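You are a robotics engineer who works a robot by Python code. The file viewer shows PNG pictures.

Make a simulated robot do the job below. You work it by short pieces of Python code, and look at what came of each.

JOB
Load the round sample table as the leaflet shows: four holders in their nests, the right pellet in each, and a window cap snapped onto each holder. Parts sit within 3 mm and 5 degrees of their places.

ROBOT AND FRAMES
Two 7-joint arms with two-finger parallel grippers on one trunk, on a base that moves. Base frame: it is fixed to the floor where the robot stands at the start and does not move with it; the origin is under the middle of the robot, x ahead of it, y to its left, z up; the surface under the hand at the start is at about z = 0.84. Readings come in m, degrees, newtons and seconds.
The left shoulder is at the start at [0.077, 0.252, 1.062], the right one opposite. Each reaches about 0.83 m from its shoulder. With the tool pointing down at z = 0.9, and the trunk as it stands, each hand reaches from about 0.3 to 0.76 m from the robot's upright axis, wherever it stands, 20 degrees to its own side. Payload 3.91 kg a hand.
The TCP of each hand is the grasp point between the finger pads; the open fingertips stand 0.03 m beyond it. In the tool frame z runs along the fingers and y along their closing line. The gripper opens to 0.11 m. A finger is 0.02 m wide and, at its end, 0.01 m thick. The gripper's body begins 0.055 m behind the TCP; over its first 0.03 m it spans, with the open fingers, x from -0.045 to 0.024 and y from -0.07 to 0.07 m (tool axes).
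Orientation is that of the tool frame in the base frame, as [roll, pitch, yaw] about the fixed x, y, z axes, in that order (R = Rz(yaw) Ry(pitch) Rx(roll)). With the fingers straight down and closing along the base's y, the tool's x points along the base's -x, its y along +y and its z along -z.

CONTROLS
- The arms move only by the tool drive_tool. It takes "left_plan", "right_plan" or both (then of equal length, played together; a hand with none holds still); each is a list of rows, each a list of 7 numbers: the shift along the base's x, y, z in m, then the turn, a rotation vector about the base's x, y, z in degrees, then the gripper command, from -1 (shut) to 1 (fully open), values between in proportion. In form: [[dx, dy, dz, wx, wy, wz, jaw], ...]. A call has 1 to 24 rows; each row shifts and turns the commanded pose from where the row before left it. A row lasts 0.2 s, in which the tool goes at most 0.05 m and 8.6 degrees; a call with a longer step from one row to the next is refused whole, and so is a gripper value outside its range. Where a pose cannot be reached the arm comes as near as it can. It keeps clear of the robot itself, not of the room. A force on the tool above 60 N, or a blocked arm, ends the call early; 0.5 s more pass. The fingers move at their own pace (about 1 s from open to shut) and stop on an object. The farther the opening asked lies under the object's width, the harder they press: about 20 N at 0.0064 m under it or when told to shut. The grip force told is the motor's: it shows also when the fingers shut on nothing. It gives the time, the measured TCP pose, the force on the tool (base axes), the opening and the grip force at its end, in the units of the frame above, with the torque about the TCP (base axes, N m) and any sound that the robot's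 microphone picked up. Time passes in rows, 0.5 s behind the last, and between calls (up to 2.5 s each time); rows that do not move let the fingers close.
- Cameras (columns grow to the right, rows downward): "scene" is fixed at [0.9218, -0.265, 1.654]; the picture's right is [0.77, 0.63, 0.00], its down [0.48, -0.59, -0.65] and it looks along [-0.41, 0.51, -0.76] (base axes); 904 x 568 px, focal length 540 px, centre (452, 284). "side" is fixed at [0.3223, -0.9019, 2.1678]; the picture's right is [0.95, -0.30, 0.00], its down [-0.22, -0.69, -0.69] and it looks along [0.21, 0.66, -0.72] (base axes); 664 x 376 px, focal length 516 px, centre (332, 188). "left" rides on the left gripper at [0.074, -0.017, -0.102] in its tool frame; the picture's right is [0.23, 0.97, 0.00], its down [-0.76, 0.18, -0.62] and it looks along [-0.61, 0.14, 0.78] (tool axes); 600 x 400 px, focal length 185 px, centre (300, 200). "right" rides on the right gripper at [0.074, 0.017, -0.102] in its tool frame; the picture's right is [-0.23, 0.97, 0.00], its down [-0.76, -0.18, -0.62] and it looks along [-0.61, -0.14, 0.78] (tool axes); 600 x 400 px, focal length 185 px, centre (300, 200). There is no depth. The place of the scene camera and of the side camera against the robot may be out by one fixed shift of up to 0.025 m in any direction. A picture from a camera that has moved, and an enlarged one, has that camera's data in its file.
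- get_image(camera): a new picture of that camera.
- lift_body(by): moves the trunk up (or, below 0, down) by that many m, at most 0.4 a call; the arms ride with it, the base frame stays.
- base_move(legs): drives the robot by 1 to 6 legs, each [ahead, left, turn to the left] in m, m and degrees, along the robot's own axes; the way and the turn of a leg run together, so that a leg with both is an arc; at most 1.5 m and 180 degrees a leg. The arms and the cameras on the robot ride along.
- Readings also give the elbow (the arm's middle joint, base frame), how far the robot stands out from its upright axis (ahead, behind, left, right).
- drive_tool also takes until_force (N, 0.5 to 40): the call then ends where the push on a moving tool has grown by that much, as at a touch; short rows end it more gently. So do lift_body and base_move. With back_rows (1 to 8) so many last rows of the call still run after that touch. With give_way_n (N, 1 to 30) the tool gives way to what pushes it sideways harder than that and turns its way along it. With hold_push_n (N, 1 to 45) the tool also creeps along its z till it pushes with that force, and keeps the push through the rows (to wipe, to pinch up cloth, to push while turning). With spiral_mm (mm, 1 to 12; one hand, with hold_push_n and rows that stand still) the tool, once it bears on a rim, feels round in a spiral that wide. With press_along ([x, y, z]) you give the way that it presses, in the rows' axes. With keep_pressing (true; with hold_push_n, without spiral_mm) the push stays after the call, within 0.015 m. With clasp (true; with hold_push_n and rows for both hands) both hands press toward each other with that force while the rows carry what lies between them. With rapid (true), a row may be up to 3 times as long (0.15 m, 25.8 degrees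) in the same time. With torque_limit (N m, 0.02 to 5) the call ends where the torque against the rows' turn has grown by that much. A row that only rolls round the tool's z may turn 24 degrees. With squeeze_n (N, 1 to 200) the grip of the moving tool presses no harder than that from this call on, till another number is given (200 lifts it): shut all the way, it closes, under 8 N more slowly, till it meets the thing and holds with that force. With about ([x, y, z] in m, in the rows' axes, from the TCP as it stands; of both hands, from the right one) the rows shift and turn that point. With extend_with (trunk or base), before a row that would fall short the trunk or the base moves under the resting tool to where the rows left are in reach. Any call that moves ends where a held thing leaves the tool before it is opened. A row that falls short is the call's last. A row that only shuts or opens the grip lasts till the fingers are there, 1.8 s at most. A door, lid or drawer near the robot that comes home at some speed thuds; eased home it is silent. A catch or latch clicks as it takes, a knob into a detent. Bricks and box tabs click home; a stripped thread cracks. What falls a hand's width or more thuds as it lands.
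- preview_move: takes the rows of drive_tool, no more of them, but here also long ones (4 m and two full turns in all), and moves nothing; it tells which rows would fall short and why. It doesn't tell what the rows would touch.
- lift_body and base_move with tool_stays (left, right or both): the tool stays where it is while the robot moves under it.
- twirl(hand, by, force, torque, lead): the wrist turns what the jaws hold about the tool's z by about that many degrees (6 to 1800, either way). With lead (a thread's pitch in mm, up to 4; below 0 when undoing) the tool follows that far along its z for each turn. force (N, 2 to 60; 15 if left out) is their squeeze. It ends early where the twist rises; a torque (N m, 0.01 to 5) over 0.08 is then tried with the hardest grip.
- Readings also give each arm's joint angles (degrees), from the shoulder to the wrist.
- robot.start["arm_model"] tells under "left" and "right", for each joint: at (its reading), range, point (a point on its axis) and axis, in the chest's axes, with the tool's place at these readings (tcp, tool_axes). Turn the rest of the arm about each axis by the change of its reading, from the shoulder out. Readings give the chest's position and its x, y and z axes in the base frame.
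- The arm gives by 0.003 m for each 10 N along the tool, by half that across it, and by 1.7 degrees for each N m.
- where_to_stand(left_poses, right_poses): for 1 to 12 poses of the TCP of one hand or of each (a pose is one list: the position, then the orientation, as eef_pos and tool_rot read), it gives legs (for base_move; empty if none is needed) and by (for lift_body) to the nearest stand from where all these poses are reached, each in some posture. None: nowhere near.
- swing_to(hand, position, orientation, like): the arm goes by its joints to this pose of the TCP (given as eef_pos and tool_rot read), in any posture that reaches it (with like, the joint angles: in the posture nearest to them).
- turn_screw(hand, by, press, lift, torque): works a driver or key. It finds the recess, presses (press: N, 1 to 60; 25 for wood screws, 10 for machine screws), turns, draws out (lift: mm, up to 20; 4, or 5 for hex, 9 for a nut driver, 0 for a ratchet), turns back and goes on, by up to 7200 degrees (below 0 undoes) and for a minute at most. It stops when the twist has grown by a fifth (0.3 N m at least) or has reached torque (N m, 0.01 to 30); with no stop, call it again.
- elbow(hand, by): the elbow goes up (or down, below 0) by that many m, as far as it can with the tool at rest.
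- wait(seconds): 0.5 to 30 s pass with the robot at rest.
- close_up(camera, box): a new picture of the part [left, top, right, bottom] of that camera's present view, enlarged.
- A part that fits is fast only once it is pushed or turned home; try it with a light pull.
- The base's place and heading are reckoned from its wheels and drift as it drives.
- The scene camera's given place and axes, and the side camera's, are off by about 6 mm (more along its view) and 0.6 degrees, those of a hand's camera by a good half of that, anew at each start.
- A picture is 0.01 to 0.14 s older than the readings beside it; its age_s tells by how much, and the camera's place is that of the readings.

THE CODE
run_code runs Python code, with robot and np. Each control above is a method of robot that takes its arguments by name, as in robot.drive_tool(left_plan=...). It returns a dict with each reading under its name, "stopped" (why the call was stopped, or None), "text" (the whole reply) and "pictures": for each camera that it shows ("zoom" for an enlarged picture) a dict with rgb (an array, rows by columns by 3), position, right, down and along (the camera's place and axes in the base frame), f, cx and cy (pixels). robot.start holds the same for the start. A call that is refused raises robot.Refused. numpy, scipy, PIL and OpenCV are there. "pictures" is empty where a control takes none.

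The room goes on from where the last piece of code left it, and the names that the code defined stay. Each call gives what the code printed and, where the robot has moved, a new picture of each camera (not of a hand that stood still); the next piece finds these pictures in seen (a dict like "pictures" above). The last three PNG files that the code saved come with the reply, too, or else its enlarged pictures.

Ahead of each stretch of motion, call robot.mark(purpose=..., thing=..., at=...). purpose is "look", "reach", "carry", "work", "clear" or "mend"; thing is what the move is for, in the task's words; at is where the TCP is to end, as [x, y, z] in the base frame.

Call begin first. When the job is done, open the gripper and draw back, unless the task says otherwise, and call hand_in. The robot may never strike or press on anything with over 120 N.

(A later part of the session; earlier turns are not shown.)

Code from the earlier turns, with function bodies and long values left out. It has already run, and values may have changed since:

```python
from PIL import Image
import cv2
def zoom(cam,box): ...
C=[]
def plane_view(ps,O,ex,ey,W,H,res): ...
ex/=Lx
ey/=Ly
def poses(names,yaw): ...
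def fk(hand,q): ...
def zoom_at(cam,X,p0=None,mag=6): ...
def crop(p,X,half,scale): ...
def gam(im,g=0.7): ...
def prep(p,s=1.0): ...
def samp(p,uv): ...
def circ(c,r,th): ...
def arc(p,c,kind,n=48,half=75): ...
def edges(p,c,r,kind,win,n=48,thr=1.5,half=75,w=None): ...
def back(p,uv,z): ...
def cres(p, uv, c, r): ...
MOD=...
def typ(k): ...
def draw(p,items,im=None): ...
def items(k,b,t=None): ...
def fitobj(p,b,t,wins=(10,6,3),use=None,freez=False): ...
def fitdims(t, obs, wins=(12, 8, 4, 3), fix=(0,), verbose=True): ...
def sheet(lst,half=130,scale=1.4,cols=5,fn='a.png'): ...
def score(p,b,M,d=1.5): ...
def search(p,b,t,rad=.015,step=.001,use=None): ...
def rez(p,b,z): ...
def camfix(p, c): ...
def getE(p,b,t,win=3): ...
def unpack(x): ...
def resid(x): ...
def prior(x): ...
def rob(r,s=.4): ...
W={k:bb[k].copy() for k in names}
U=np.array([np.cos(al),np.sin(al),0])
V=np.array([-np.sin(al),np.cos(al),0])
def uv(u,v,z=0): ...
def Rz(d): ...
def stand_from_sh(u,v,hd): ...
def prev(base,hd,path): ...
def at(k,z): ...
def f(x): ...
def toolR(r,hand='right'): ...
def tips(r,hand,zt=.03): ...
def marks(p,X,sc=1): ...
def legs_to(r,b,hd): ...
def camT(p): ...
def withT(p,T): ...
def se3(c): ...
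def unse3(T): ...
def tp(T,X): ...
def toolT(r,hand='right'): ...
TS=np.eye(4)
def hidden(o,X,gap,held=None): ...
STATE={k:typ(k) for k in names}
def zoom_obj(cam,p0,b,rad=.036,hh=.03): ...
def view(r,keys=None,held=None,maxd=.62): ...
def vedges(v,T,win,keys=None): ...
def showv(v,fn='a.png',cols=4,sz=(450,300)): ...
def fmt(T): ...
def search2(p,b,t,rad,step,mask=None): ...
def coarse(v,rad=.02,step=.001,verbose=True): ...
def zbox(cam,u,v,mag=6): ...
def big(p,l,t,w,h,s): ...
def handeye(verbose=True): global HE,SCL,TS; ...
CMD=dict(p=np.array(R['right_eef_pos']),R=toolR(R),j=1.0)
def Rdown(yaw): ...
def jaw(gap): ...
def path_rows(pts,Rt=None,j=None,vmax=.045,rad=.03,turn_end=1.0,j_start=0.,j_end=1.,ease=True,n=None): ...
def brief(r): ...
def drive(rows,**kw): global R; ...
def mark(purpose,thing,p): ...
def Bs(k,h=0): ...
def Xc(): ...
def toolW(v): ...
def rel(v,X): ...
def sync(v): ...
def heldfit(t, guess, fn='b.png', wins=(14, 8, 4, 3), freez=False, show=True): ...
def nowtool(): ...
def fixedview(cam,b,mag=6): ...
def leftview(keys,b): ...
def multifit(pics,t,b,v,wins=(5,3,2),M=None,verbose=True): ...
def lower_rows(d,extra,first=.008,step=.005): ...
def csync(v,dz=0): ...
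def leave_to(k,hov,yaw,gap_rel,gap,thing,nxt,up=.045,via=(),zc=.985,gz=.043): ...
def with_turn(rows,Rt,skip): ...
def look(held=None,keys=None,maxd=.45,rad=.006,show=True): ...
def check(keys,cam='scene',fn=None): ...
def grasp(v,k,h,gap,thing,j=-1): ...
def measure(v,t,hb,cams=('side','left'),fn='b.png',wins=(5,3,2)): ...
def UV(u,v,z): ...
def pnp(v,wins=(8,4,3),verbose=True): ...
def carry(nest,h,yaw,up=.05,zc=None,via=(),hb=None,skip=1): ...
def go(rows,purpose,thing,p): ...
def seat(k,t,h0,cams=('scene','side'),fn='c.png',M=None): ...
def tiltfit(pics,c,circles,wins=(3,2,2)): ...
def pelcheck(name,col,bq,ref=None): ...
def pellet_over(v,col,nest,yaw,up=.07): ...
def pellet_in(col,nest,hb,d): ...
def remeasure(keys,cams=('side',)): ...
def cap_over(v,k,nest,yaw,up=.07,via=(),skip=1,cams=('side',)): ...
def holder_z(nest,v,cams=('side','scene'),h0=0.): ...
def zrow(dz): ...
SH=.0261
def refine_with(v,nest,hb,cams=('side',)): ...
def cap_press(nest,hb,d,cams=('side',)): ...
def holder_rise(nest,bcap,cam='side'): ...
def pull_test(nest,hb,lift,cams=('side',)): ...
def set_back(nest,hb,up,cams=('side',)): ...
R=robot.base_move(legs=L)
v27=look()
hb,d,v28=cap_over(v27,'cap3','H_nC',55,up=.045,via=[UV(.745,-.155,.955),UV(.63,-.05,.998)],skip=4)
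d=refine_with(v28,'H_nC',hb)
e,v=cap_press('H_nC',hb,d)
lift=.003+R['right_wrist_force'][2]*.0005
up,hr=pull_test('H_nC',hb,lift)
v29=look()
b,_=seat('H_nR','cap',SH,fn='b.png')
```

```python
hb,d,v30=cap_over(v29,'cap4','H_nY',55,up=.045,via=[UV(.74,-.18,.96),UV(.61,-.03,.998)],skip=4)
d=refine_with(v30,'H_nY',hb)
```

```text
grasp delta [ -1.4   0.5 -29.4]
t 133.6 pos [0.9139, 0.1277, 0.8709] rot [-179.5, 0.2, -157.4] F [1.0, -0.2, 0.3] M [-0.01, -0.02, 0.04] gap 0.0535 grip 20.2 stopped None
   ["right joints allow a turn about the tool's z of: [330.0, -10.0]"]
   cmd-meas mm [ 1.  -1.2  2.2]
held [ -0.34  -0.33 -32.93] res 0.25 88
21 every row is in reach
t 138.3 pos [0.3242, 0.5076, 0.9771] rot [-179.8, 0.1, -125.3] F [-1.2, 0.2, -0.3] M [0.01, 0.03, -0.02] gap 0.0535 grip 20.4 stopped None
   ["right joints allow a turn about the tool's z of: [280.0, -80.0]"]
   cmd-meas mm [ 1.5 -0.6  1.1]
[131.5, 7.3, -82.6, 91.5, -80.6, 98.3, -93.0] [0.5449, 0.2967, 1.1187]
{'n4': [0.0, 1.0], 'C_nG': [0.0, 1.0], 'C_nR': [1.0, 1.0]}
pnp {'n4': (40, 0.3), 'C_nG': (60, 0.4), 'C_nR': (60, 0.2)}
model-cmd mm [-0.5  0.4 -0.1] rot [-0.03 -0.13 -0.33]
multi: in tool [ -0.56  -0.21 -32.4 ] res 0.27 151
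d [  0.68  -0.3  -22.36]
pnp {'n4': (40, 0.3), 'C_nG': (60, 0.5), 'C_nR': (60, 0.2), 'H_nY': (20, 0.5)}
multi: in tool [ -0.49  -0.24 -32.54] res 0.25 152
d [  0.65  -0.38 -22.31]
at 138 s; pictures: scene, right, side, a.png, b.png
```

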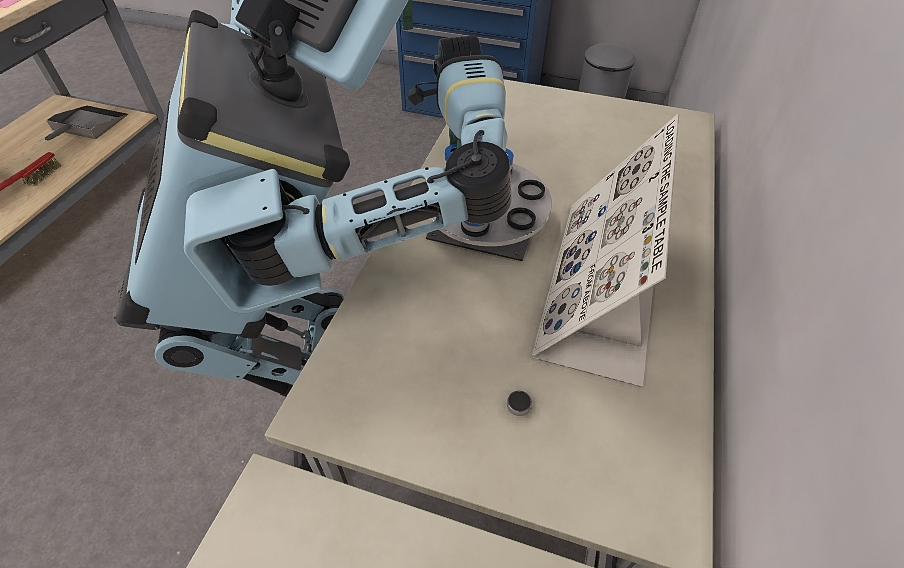

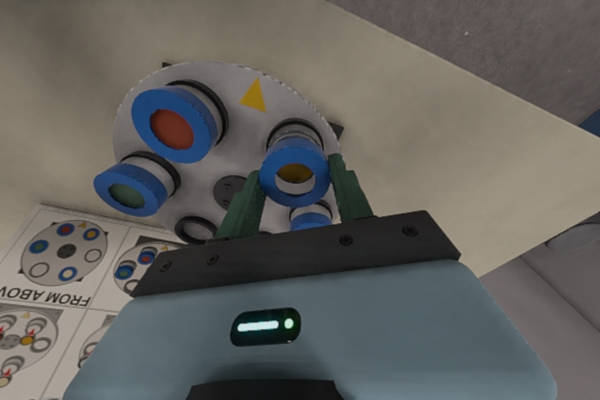

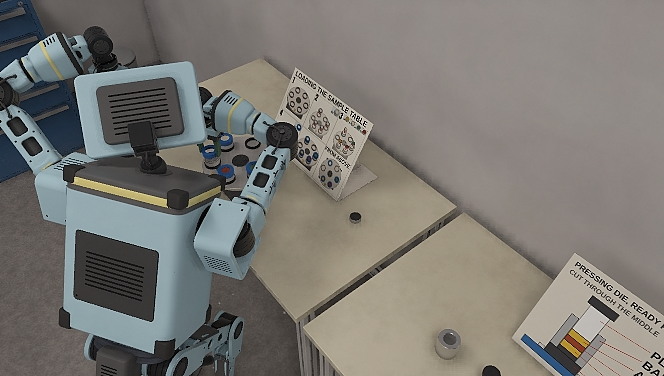

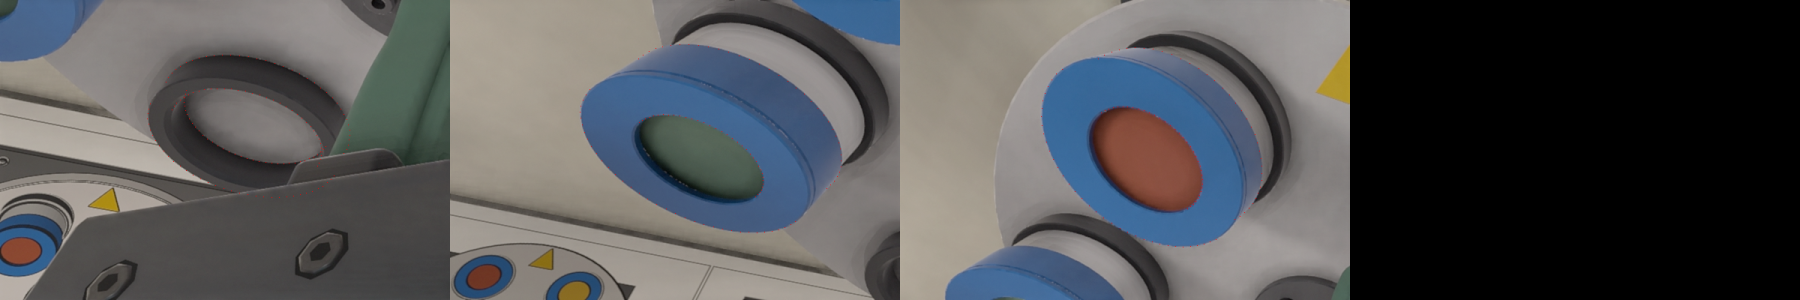

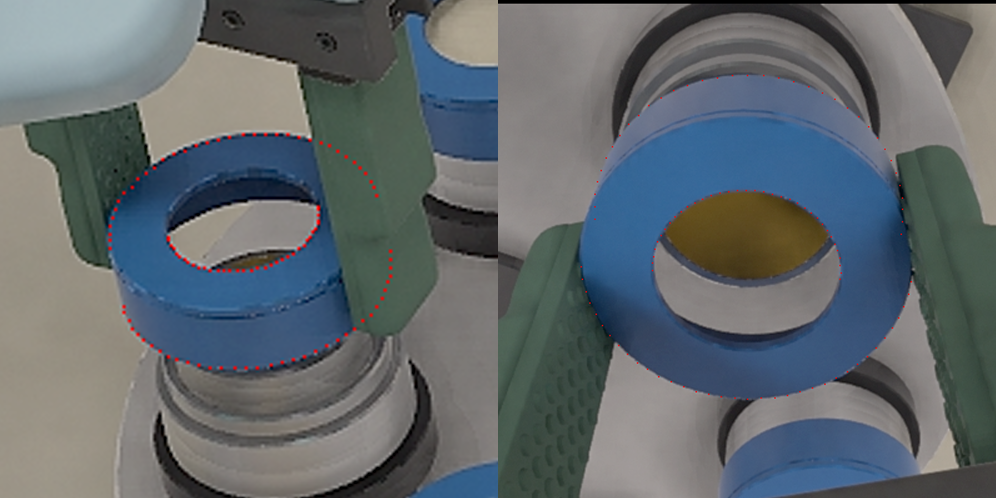

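```python
e,v=cap_press('H_nY',hb,d)
assert 'snap' in R['text'] and e[2]<27
lift=.003+R['right_wrist_force'][2]*.0005
up,hr=pull_test('H_nY',hb,lift)
assert up>.001 and abs(up*1e3-hr)<.8
set_back('H_nY',hb,up);STATE['P_yellow']=None
```

```text
t 140.0 pos [0.3256, 0.5067, 0.955] rot [-179.9, 0.3, -125.5] F [1.2, 1.2, 11.7] M [-0.02, -0.05, -0.08] gap 0.0535 grip 19.7 stopped None
   ["right joints allow a turn about the tool's z of: [270.0, -80.0]", 'heard: snap']
   cmd-meas mm [ 0.2  0.3 -3.1]
{'C_nG': [-4.0, 1.0], 'C_nR': [-3.0, 1.0]}
pnp {'C_nG': (60, 0.4), 'C_nR': (60, 0.3)}
multi: in tool [ -0.47  -0.25 -32.58] res 0.24 151
on holder [ 0.04 -0.3  26.41]
t 140.8 pos [0.3254, 0.5068, 0.9596] rot [-179.9, -0.1, -125.2] F [-0.3, -0.5, -1.8] M [0.0, 0.0, 0.01] gap 0.0535 grip 19.6 stopped None
   ["right joints allow a turn about the tool's z of: [270.0, -80.0]"]
   cmd-meas mm [0.4 0.2 1.1]
{'C_nG': [1.0, -1.0], 'C_nR': [1.0, -1.0]}
pnp {'C_nG': (60, 0.5), 'C_nR': (60, 0.2)}
multi: in tool [ -0.5   -0.16 -32.09] res 0.48 151
cap up 3.4 holder up 3.6
t 141.4 pos [0.326, 0.5066, 0.9567] rot [-179.9, 0.0, -125.2] F [-0.4, -0.6, 2.4] M [-0.04, -0.02, 0.02] gap 0.0535 grip 19.6 stopped None
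   ["right joints allow a turn about the tool's z of: [270.0, -80.0]"]
   cmd-meas mm [-0.2  0.4 -0.6]
{'C_nG': [1.0, -1.0], 'C_nR': [2.0, -1.0]}
pnp {'C_nG': (60, 0.5), 'C_nR': (60, 0.3)}
multi: in tool [ -0.33  -0.27 -32.51] res 0.25 150
set back [-0.18 -0.53 26.27] holder up 0.1
model-cmd mm [-0.3 -0.6 -0. ] rot [-0.03 -0.05 -0.35]
at 141 s; pictures: scene, right, side, a.png, b.png, c.png
```

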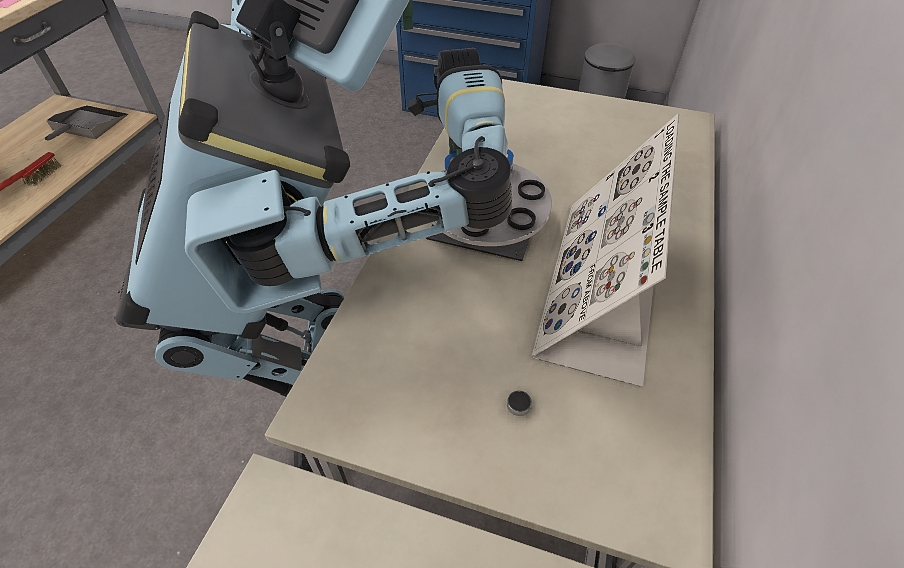

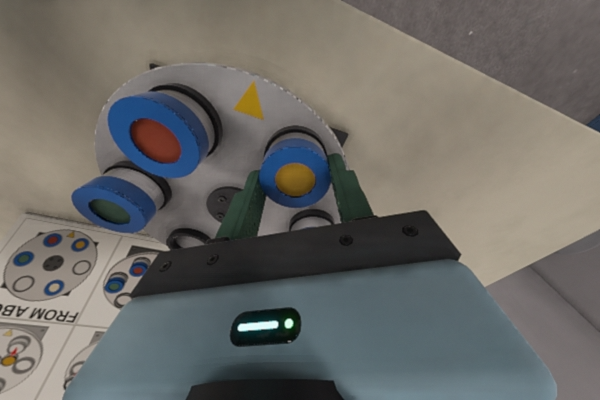

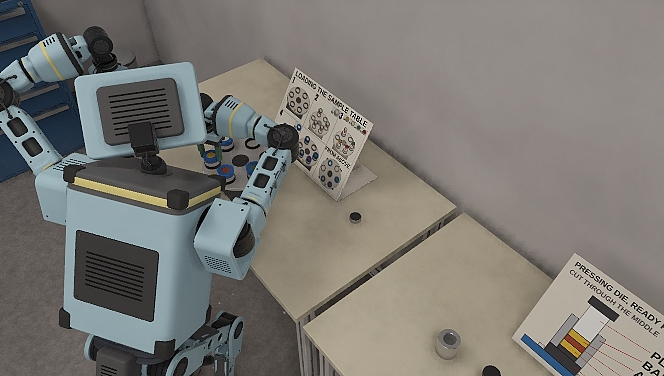

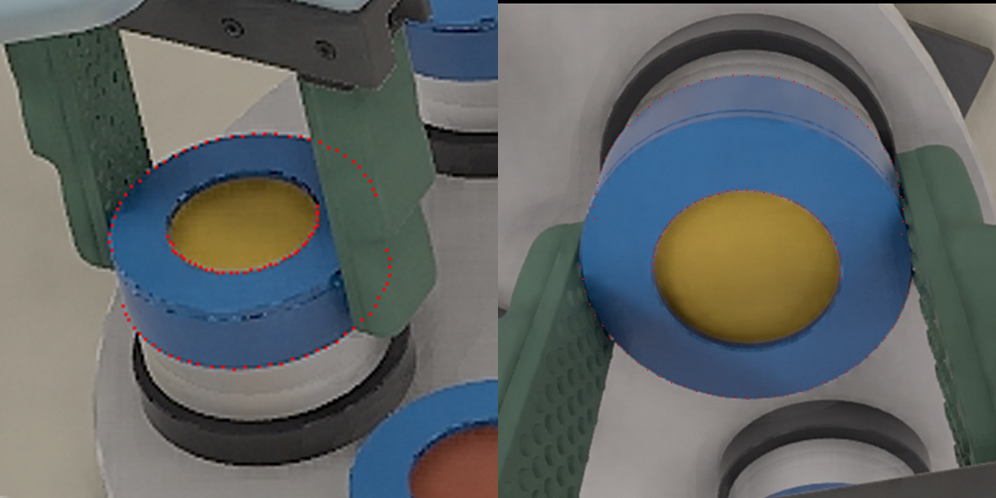

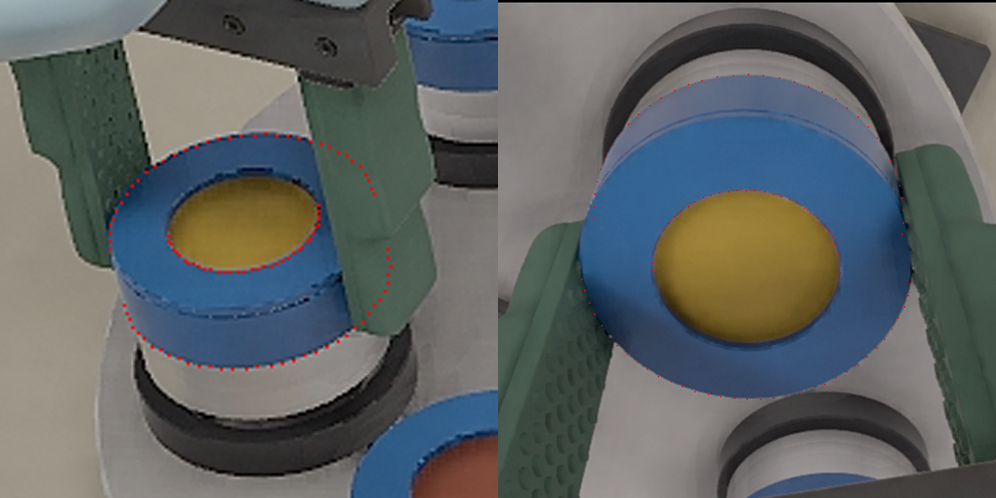

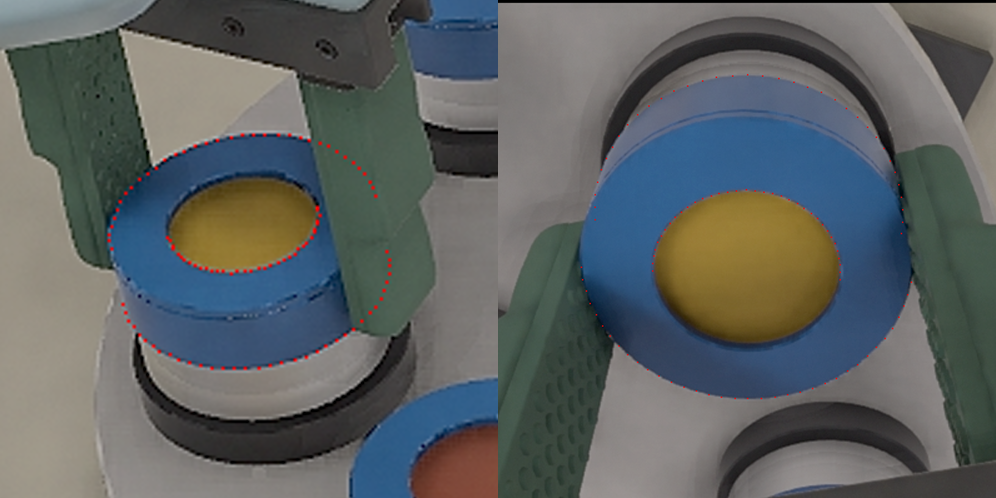

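```python
end=UV(.63,-.03,1.08)
mark('clear','window cap',end)
drive([[0,0,0,0,0,0,jaw(.07)]])
rows=path_rows([CMD['p']+[0,0,.07],end],None,1.0,j_start=.25,vmax=.044);rows=with_turn(rows,Rdown(38),1)
go(rows,'clear','window cap',end)
ims=[]
for k in ('nY','nR','nG','nC'):
    b,im=seat('H_'+k,'cap',SH,fn=None);pics=[fixedview(c,b) for c in ('scene','side')]
    c,tl,e=tiltfit(pics,b,MOD['cap']);print('   ',k,'from nest centre',((c-W[k])[:2]*1e3).round(2),'cap height',round((c-W['H_'+k])[2]*1e3,2),'tilt',tl.round(2))
STATE['black']='pel';check(['n4','n5','black'])
ctr=np.mean([W[k] for k in('nY','nR','nG','nC','n4','n5')],0)
p=fixedview('scene',ctr+[0,0,.02],mag=5);Image.fromarray(gam(p['rgb'],.85)).save('a.png')
top=plane_view([p],ctr+[0,0,.042]+.16*U+.16*V,-V,-U,640,640,.0005);Image.fromarray(gam(top,.85)).save('b.png')
```

```text
t 142.0 pos [0.3247, 0.5058, 0.954] rot [-179.8, 0.0, -125.2] F [0.6, 0.7, 0.5] M [0.0, 0.03, -0.02] gap 0.0696 grip 0.0 stopped None
   ["right joints allow a turn about the tool's z of: [270.0, -80.0]"]
   cmd-meas mm [0.8 0.7 1.6]
12 every row is in reach
t 144.9 pos [0.5982, 0.2208, 1.0779] rot [-179.8, 0.2, -141.9] F [0.3, 0.3, 0.5] M [0.03, -0.03, 0.03] gap 0.1099 grip 0.0 stopped None
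   ["right joints allow a turn about the tool's z of: [280.0, -60.0]"]
   cmd-meas mm [ 0.2 -0.7  2.6]
[147.8, 71.7, -79.3, 119.8, -63.9, 115.4, -106.9] [0.6695, -0.0457, 1.1253]
H_nY cap [-0.39 -0.66 26.5 ] 0.24 97
    nY from nest centre [-0.49 -0.91] cap height 27.45 tilt [0.07 0.03]
H_nR cap [-0.04 -1.05 27.2 ] 0.24 86
    nR from nest centre [ 0.42 -0.43] cap height 26.69 tilt [0.14 0.25]
H_nG cap [-0.68 -2.36 27.89] 0.21 98
    nG from nest centre [-0.61 -1.55] cap height 27.85 tilt [ 0.04 -0.13]
H_nC cap [ 0.1  0.2 26.2] 0.25 123
    nC from nest centre [0.73 0.72] cap height 26.22 tilt [0.4  0.14]
scene n4 [0.03 0.07] 0.22 92
scene n5 [-0.03 -0.03] 0.25 94
scene black [0.06 0.05] 0.25 89
at 145 s; pictures: scene, right, side, a.png, b.png
```

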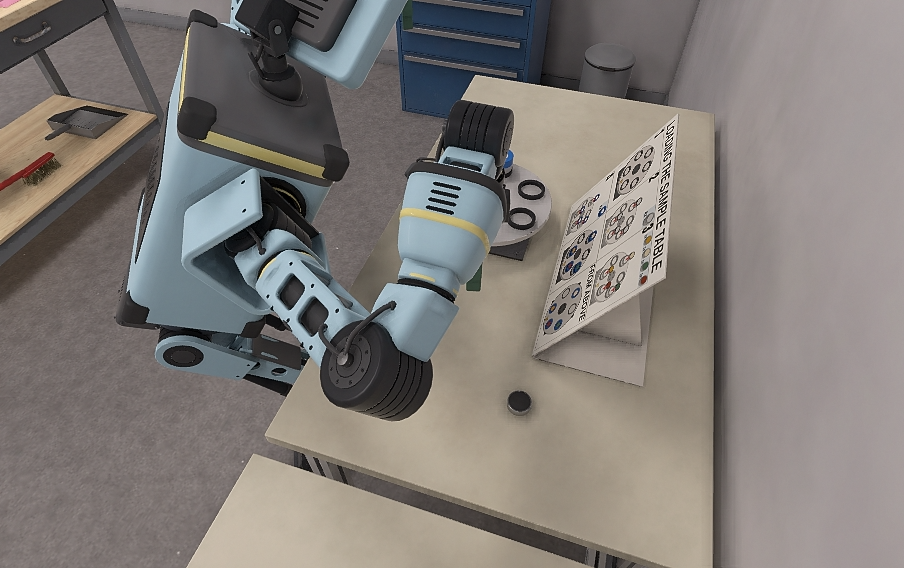

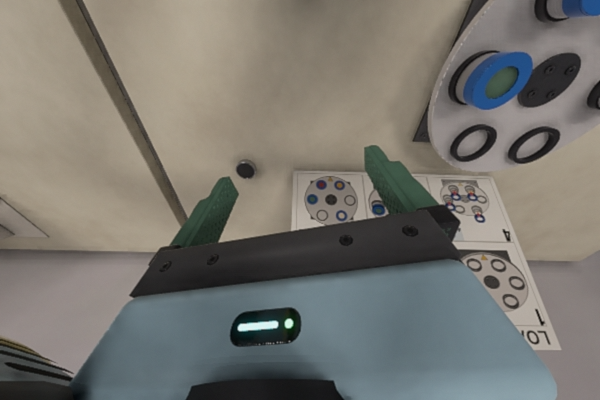

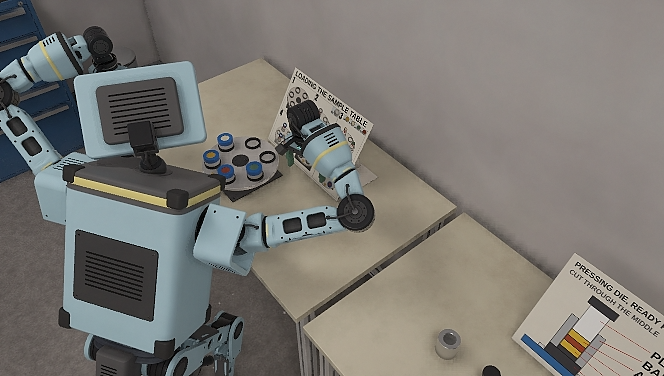

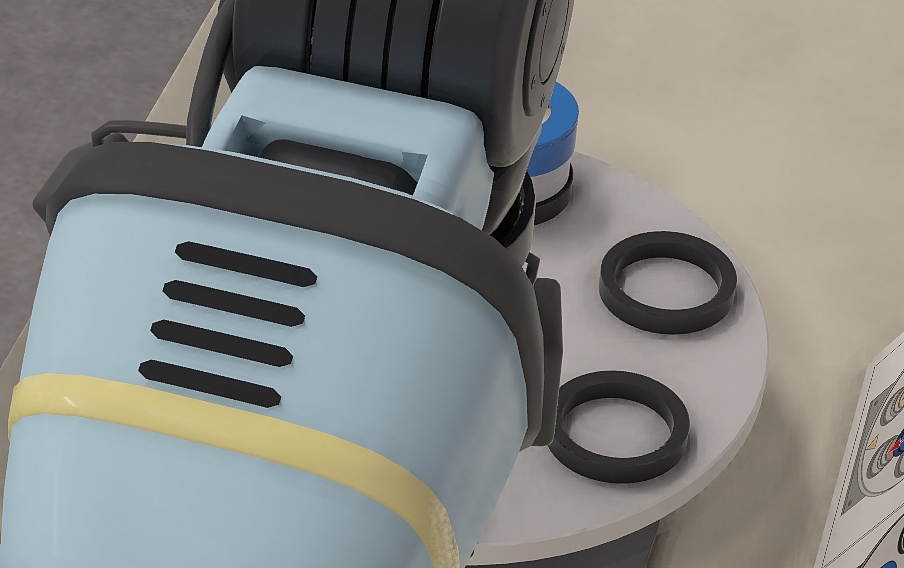

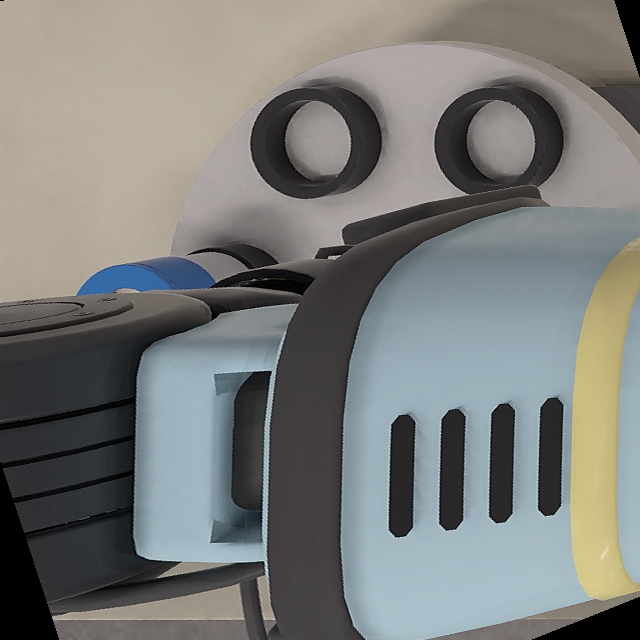

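```python
vl=leftview(['n4','n5','C_nG','C_nR','C_nC'],None)
for k in ('nY','nR','nG','nC'):
    b=W['C_'+k].copy();pics=[fixedview('side',b),withT(zoom_obj('left',withT(vl['p0'],vl['T']),b),vl['T'])]
    for w_ in (4,3): b,tl,e=tiltfit(pics,b,MOD['cap'],wins=(w_,))
    print(k,'from nest centre',((b-W[k])[:2]*1e3).round(2),'cap height',round((b-W['H_'+k])[2]*1e3,2),'tilt',tl.round(2),'holder up',holder_rise('H_'+k,b),round(e,2))
p=fixedview('side',ctr+[0,0,.02],mag=5);Image.fromarray(cv2.resize(gam(p['rgb'],.85),None,fx=1.6,fy=1.6)).save('a.png')
q=withT(zoom('left',[0,0,300,200]),vl['T'])
top=plane_view([q],ctr+[0,0,.042]+.16*U+.16*V,-V,-U,640,640,.0005);Image.fromarray(gam(top,.85)).save('b.png')
l=zoom('side',[262,60,382,210]);Image.fromarray(l['rgb']).save('c.png')
```

```text
pnp {'n4': (80, 0.2), 'n5': (74, 0.3), 'C_nG': (48, 0.5), 'C_nR': (60, 0.3), 'C_nC': (60, 0.3)}
nY from nest centre [-0.39  0.3 ] cap height 26.41 tilt [ 0.   -0.06] holder up 0.1 0.22
nR from nest centre [ 0.59 -0.05] cap height 26.37 tilt [ 0.12 -0.29] holder up 0.0 0.23
nG from nest centre [-0.5   0.15] cap height 26.23 tilt [ 0.13 -0.02] holder up 0.0 0.27
nC from nest centre [0.91 0.43] cap height 26.41 tilt [-0.02 -0.47] holder up 0.2 0.2
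at 145 s; pictures: a.png, b.png, c.png
```

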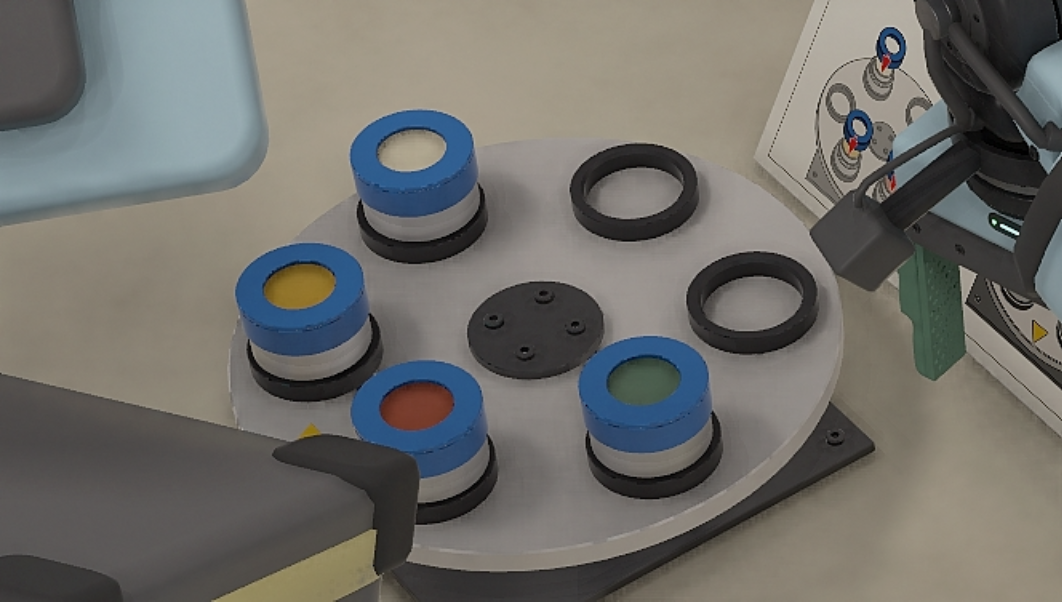

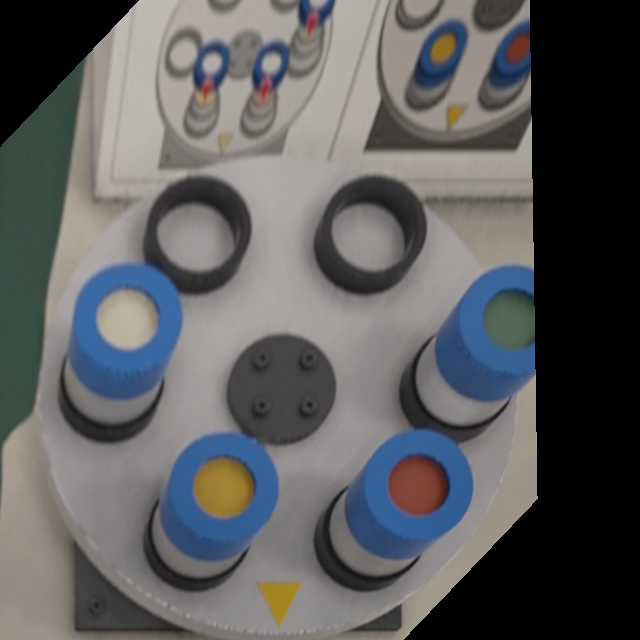

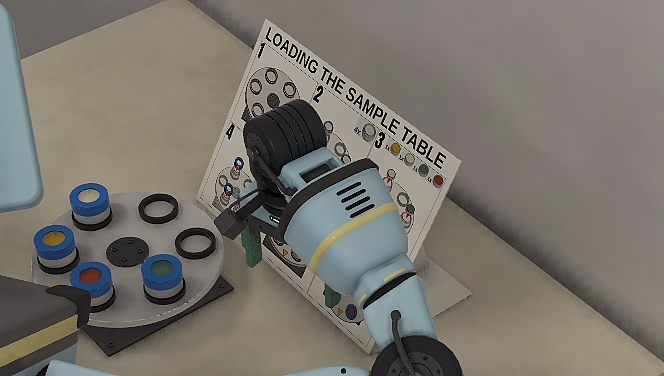

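```python
ps=[zoom('scene',[520,275,670,369])]
lf=plane_view(ps,C[0]+ex*.275+ey*.165,ex,ey,640,640,.00022)
im=gam(top,.85).copy()
for k in ('nY','nR','nG','n4','n5','nC'):
    d_=W[k]-ctr;print(k,'angle from the arrow, seen from above, anticlockwise',round((np.degrees(np.arctan2(d_@V,d_@U))-180)%360))
Image.fromarray(np.hstack([gam(lf,.85),im])).save('a.png')
```

```text
nY angle from the arrow, seen from above, anticlockwise 330
nR angle from the arrow, seen from above, anticlockwise 30
nG angle from the arrow, seen from above, anticlockwise 90
n4 angle from the arrow, seen from above, anticlockwise 150
n5 angle from the arrow, seen from above, anticlockwise 210
nC angle from the arrow, seen from above, anticlockwise 270
at 145 s; pictures: a.png
```

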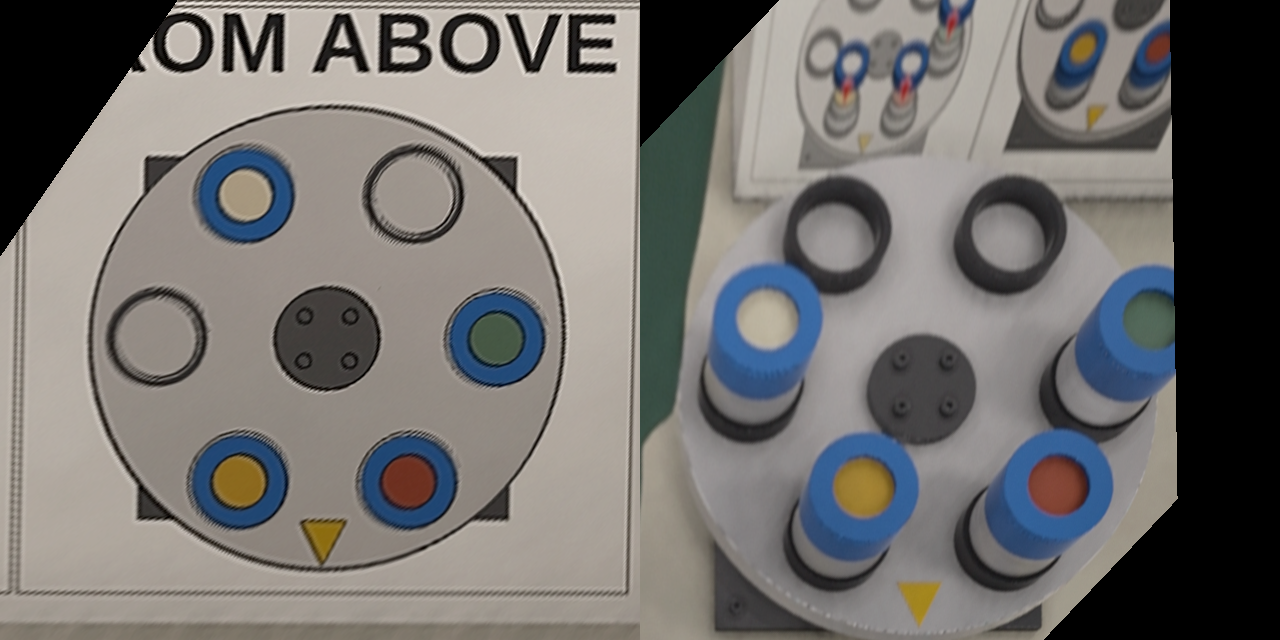

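```python
end=Bs('C_nC',.06)
rows=path_rows([end+[0.01,-.03,.04],end],Rdown(55),jaw(.074),turn_end=.8,j_end=.7,vmax=.044)
go(rows,'mend','holder with the cream pellet',Bs('C_nC',.031))
v31=look();csync(v31)
```

```text
12 every row is in reach
t 147.8 pos [0.3846, 0.5842, 0.9828] rot [-179.6, -0.1, -125.1] F [-0.2, 0.1, 0.0] M [0.01, -0.02, -0.01] gap 0.0737 grip 0.1 stopped None
   ["right joints allow a turn about the tool's z of: [300.0, -60.0]"]
   cmd-meas mm [ 0.2 -1.3  1. ]
[134.8, 2.6, -89.2, 67.3, -79.1, 96.3, -113.2] [0.5223, 0.3125, 1.1364]
{'n4': [-1.0, 0.0], 'C_nG': [-1.0, 1.0], 'C_nC': [-1.0, -1.0], 'C_nY': [0.0, -1.0]}
pnp {'n4': (80, 0.3), 'C_nG': (48, 0.5), 'C_nC': (60, 0.3), 'C_nY': (20, 0.2)}
model-cmd mm [ 0.   0.7 -0.8] rot [-0.3  -0.25 -0.16]
at 148 s; pictures: scene, right, side, a.png
```

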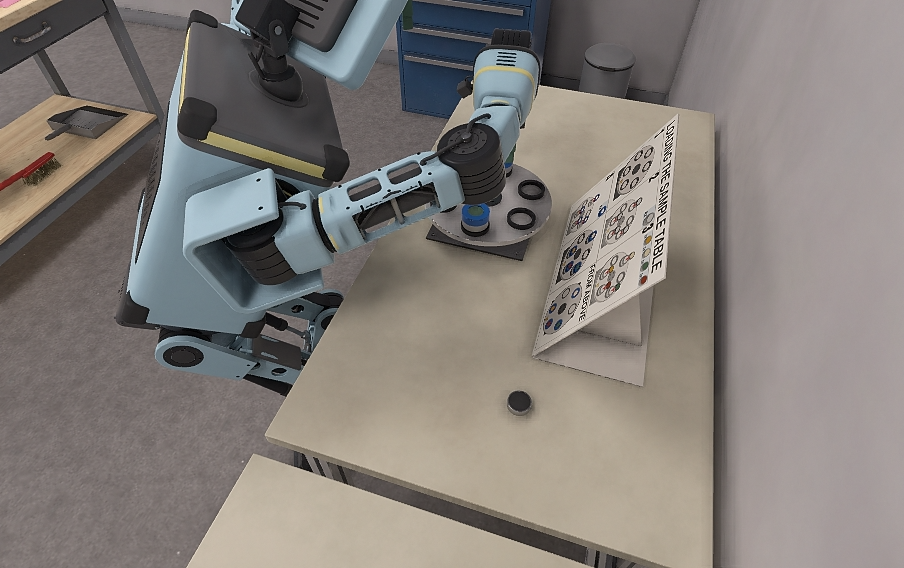

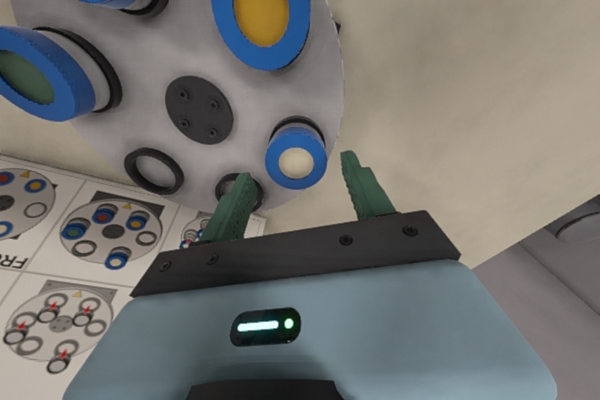

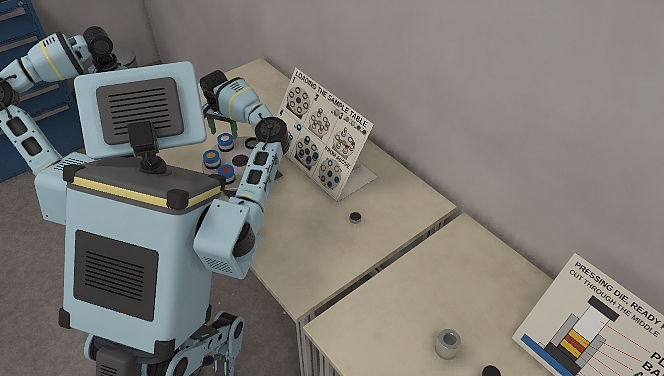

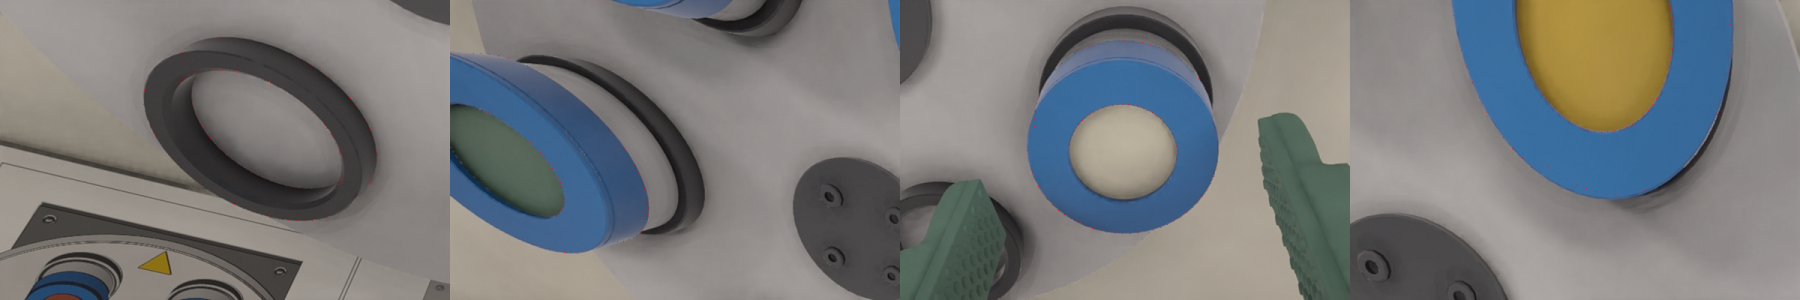

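```python
d=rel(v31,W['C_nC']+[0,0,.030]);g=CMD['p']+d
mark('mend','holder with the cream pellet',g)
drive(path_rows([g],None,jaw(.068),n=3)+[[0,0,0,0,0,0,jaw(.068)],[0,0,0,0,0,0,-1]])
assert abs(R['right_finger_gap']-.054)<.0025
STATE['C_nC']=None
hb=heldfit('cap',[0,0,-.030],freez=True,show=False,wins=(10,5,3))
CH=.0005+.0263
end=Bs('n5',CH+.0205)-Rz(55)@hb
rows=[zrow(.004),zrow(.008)];p0_=CMD['p'].copy();CMD['p']=p0_+[0,0,.012]
rows+=path_rows([p0_+[0,0,.03],end+[0,0,.009],end],None,None,vmax=.02,rad=.012);CMD['p']=p0_
go(rows,'mend','holder with the cream pellet',end-[0,0,.0205])
STATE['nC']='nest';STATE['n5']=None
v32=look('cap');csync(v32)
b=measure(v32,'cap',hb,cams=('side',));d=TS[:3,:3]@(W['n5']+[0,0,CH]-b);print('d',(d*1e3).round(2))
```

```text
t 149.6 pos [0.384, 0.5822, 0.9525] rot [-179.9, 0.0, -125.0] F [-1.7, 0.4, -0.1] M [0.04, 0.01, -0.01] gap 0.0541 grip 19.8 stopped None
   ["right joints allow a turn about the tool's z of: [290.0, -60.0]"]
   cmd-meas mm [0.8 0.7 1.3]
held [  0.18  -0.28 -30.41] res 0.23 89
9 every row is in reach
t 151.9 pos [0.4802, 0.5712, 0.9734] rot [-179.6, 0.0, -125.0] F [0.7, -0.2, -2.6] M [0.0, -0.01, 0.0] gap 0.0541 grip 19.7 stopped None
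   ["right joints allow a turn about the tool's z of: [300.0, -50.0]"]
   cmd-meas mm [-1.  -0.6  1.3]
[134.8, 12.3, -91.5, 67.6, -79.5, 96.0, -123.0] [0.5637, 0.2782, 1.1255]
{'nC': [-1.0, -2.0], 'n4': [-1.0, -2.0]}
pnp {'nC': (73, 0.3), 'n4': (74, 0.3)}
model-cmd mm [ 0.5  0.1 -0.2] rot [-0.29 -0.17 -0.02]
multi: in tool [  0.25  -0.26 -30.46] res 0.25 160
d [ -0.59  -0.   -20.25]
at 152 s; pictures: scene, right, side, a.png, b.png
```

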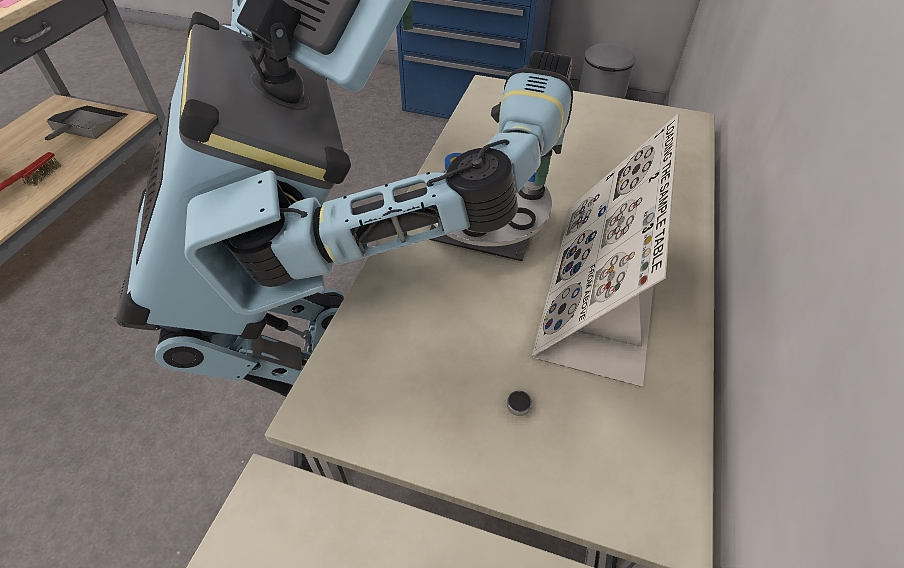

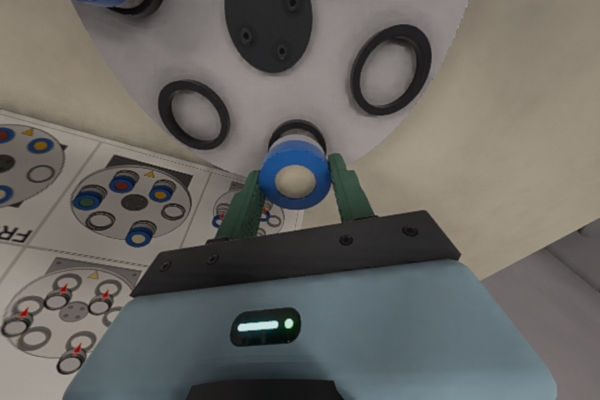

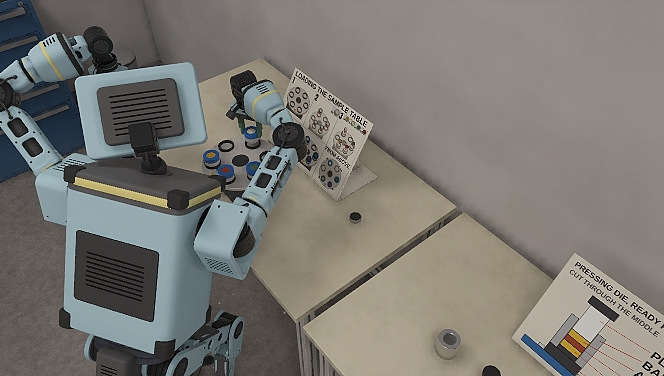

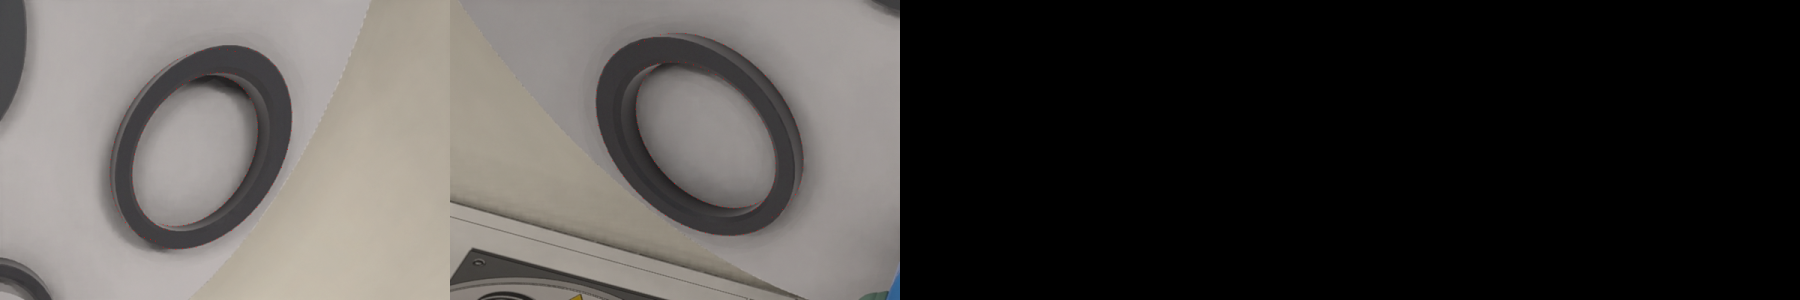

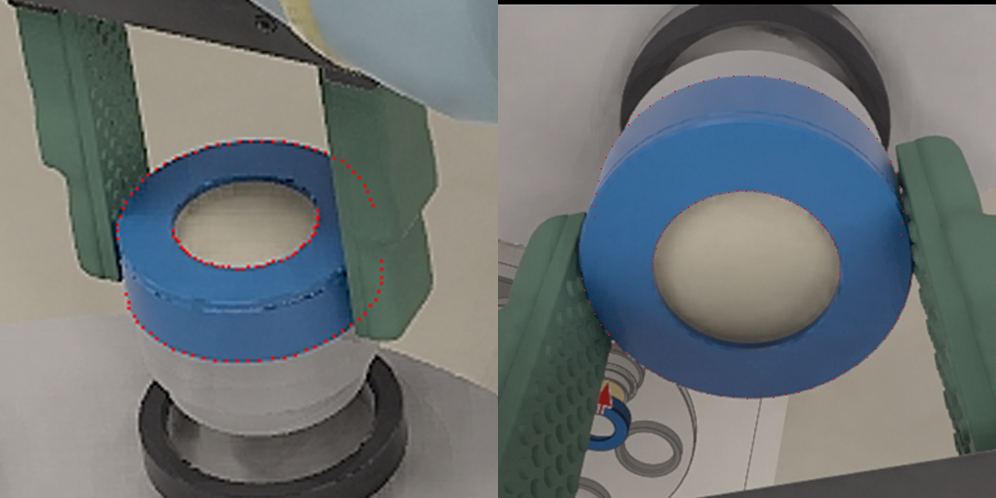

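```python
mark('mend','holder with the cream pellet',CMD['p']+d)
drive(lower_rows(d,.003,first=.007,step=.004),until_force=10)
v=look('cap',show=False);b=measure(v,'cap',hb,cams=('side',),fn='c.png');e=(b-W['n5'])*1e3;print('in nest',e.round(2))
assert e[2]<27.6
csync(v,-.0015);W['C_n5']=b;W['H_n5']=np.array([b[0],b[1],W['n5'][2]+.0005]);STATE['C_n5']='cap'
end=UV(.64,-.15,1.03)
mark('clear','holder with the cream pellet',end)
drive([[0,0,0,0,0,0,jaw(.07)]])
rows=path_rows([CMD['p']+[0,0,.065],end],None,1.0,j_start=.25,vmax=.044);rows=with_turn(rows,Rdown(30),1)
go(rows,'clear','holder with the cream pellet',end)
```

```text
t 153.4 pos [0.4767, 0.5703, 0.9528] rot [-179.6, 0.1, -125.1] F [1.4, 0.4, 4.3] M [-0.03, -0.05, 0.03] gap 0.0541 grip 20.3 stopped None
   ["right joints allow a turn about the tool's z of: [300.0, -50.0]"]
   cmd-meas mm [ 2.3  0.4 -1.6]
{'nC': [2.0, -2.0], 'n4': [1.0, -1.0]}
pnp {'nC': (75, 0.3), 'n4': (75, 0.2)}
multi: in tool [  0.21  -0.26 -30.48] res 0.25 160
in nest [-0.67 -0.51 26.77]
model-cmd mm [-0.8 -0.6  3. ] rot [-0.14 -0.4  -0.08]
t 154.8 pos [0.4771, 0.5704, 0.9531] rot [-179.6, 0.0, -125.1] F [-0.5, 0.4, -0.7] M [-0.02, 0.0, 0.0] gap 0.0703 grip 0.2 stopped None
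   ["right joints allow a turn about the tool's z of: [300.0, -50.0]"]
   cmd-meas mm [ 1.2 -0.2 -0.4]
14 right hand would fall short: row 13, 14 (row 13: joint 1, 6 at its end (1 is at the shoulder); short by 0.012 m and 1.0 degrees; another posture of the arm reaches the last pose; with extend_with the robot looks for a place from which the rows are in reach)
Traceback (most recent call last):
  File "code73", line 11, in <module>
    go(rows,'clear','holder with the cream pellet',end)
    ~~^^^^^^^^^^^^^^^^^^^^^^^^^^^^^^^^^^^^^^^^^^^^^^^^^
  File "code41", line 15, in go
    pv=robot.preview_move(right_plan=rows)['text'];print(len(rows),pv);assert 'every row' in pv
                                                                              ^^^^^^^^^^^^^^^^^
AssertionError
at 155 s; pictures: scene, right, side, c.png
```

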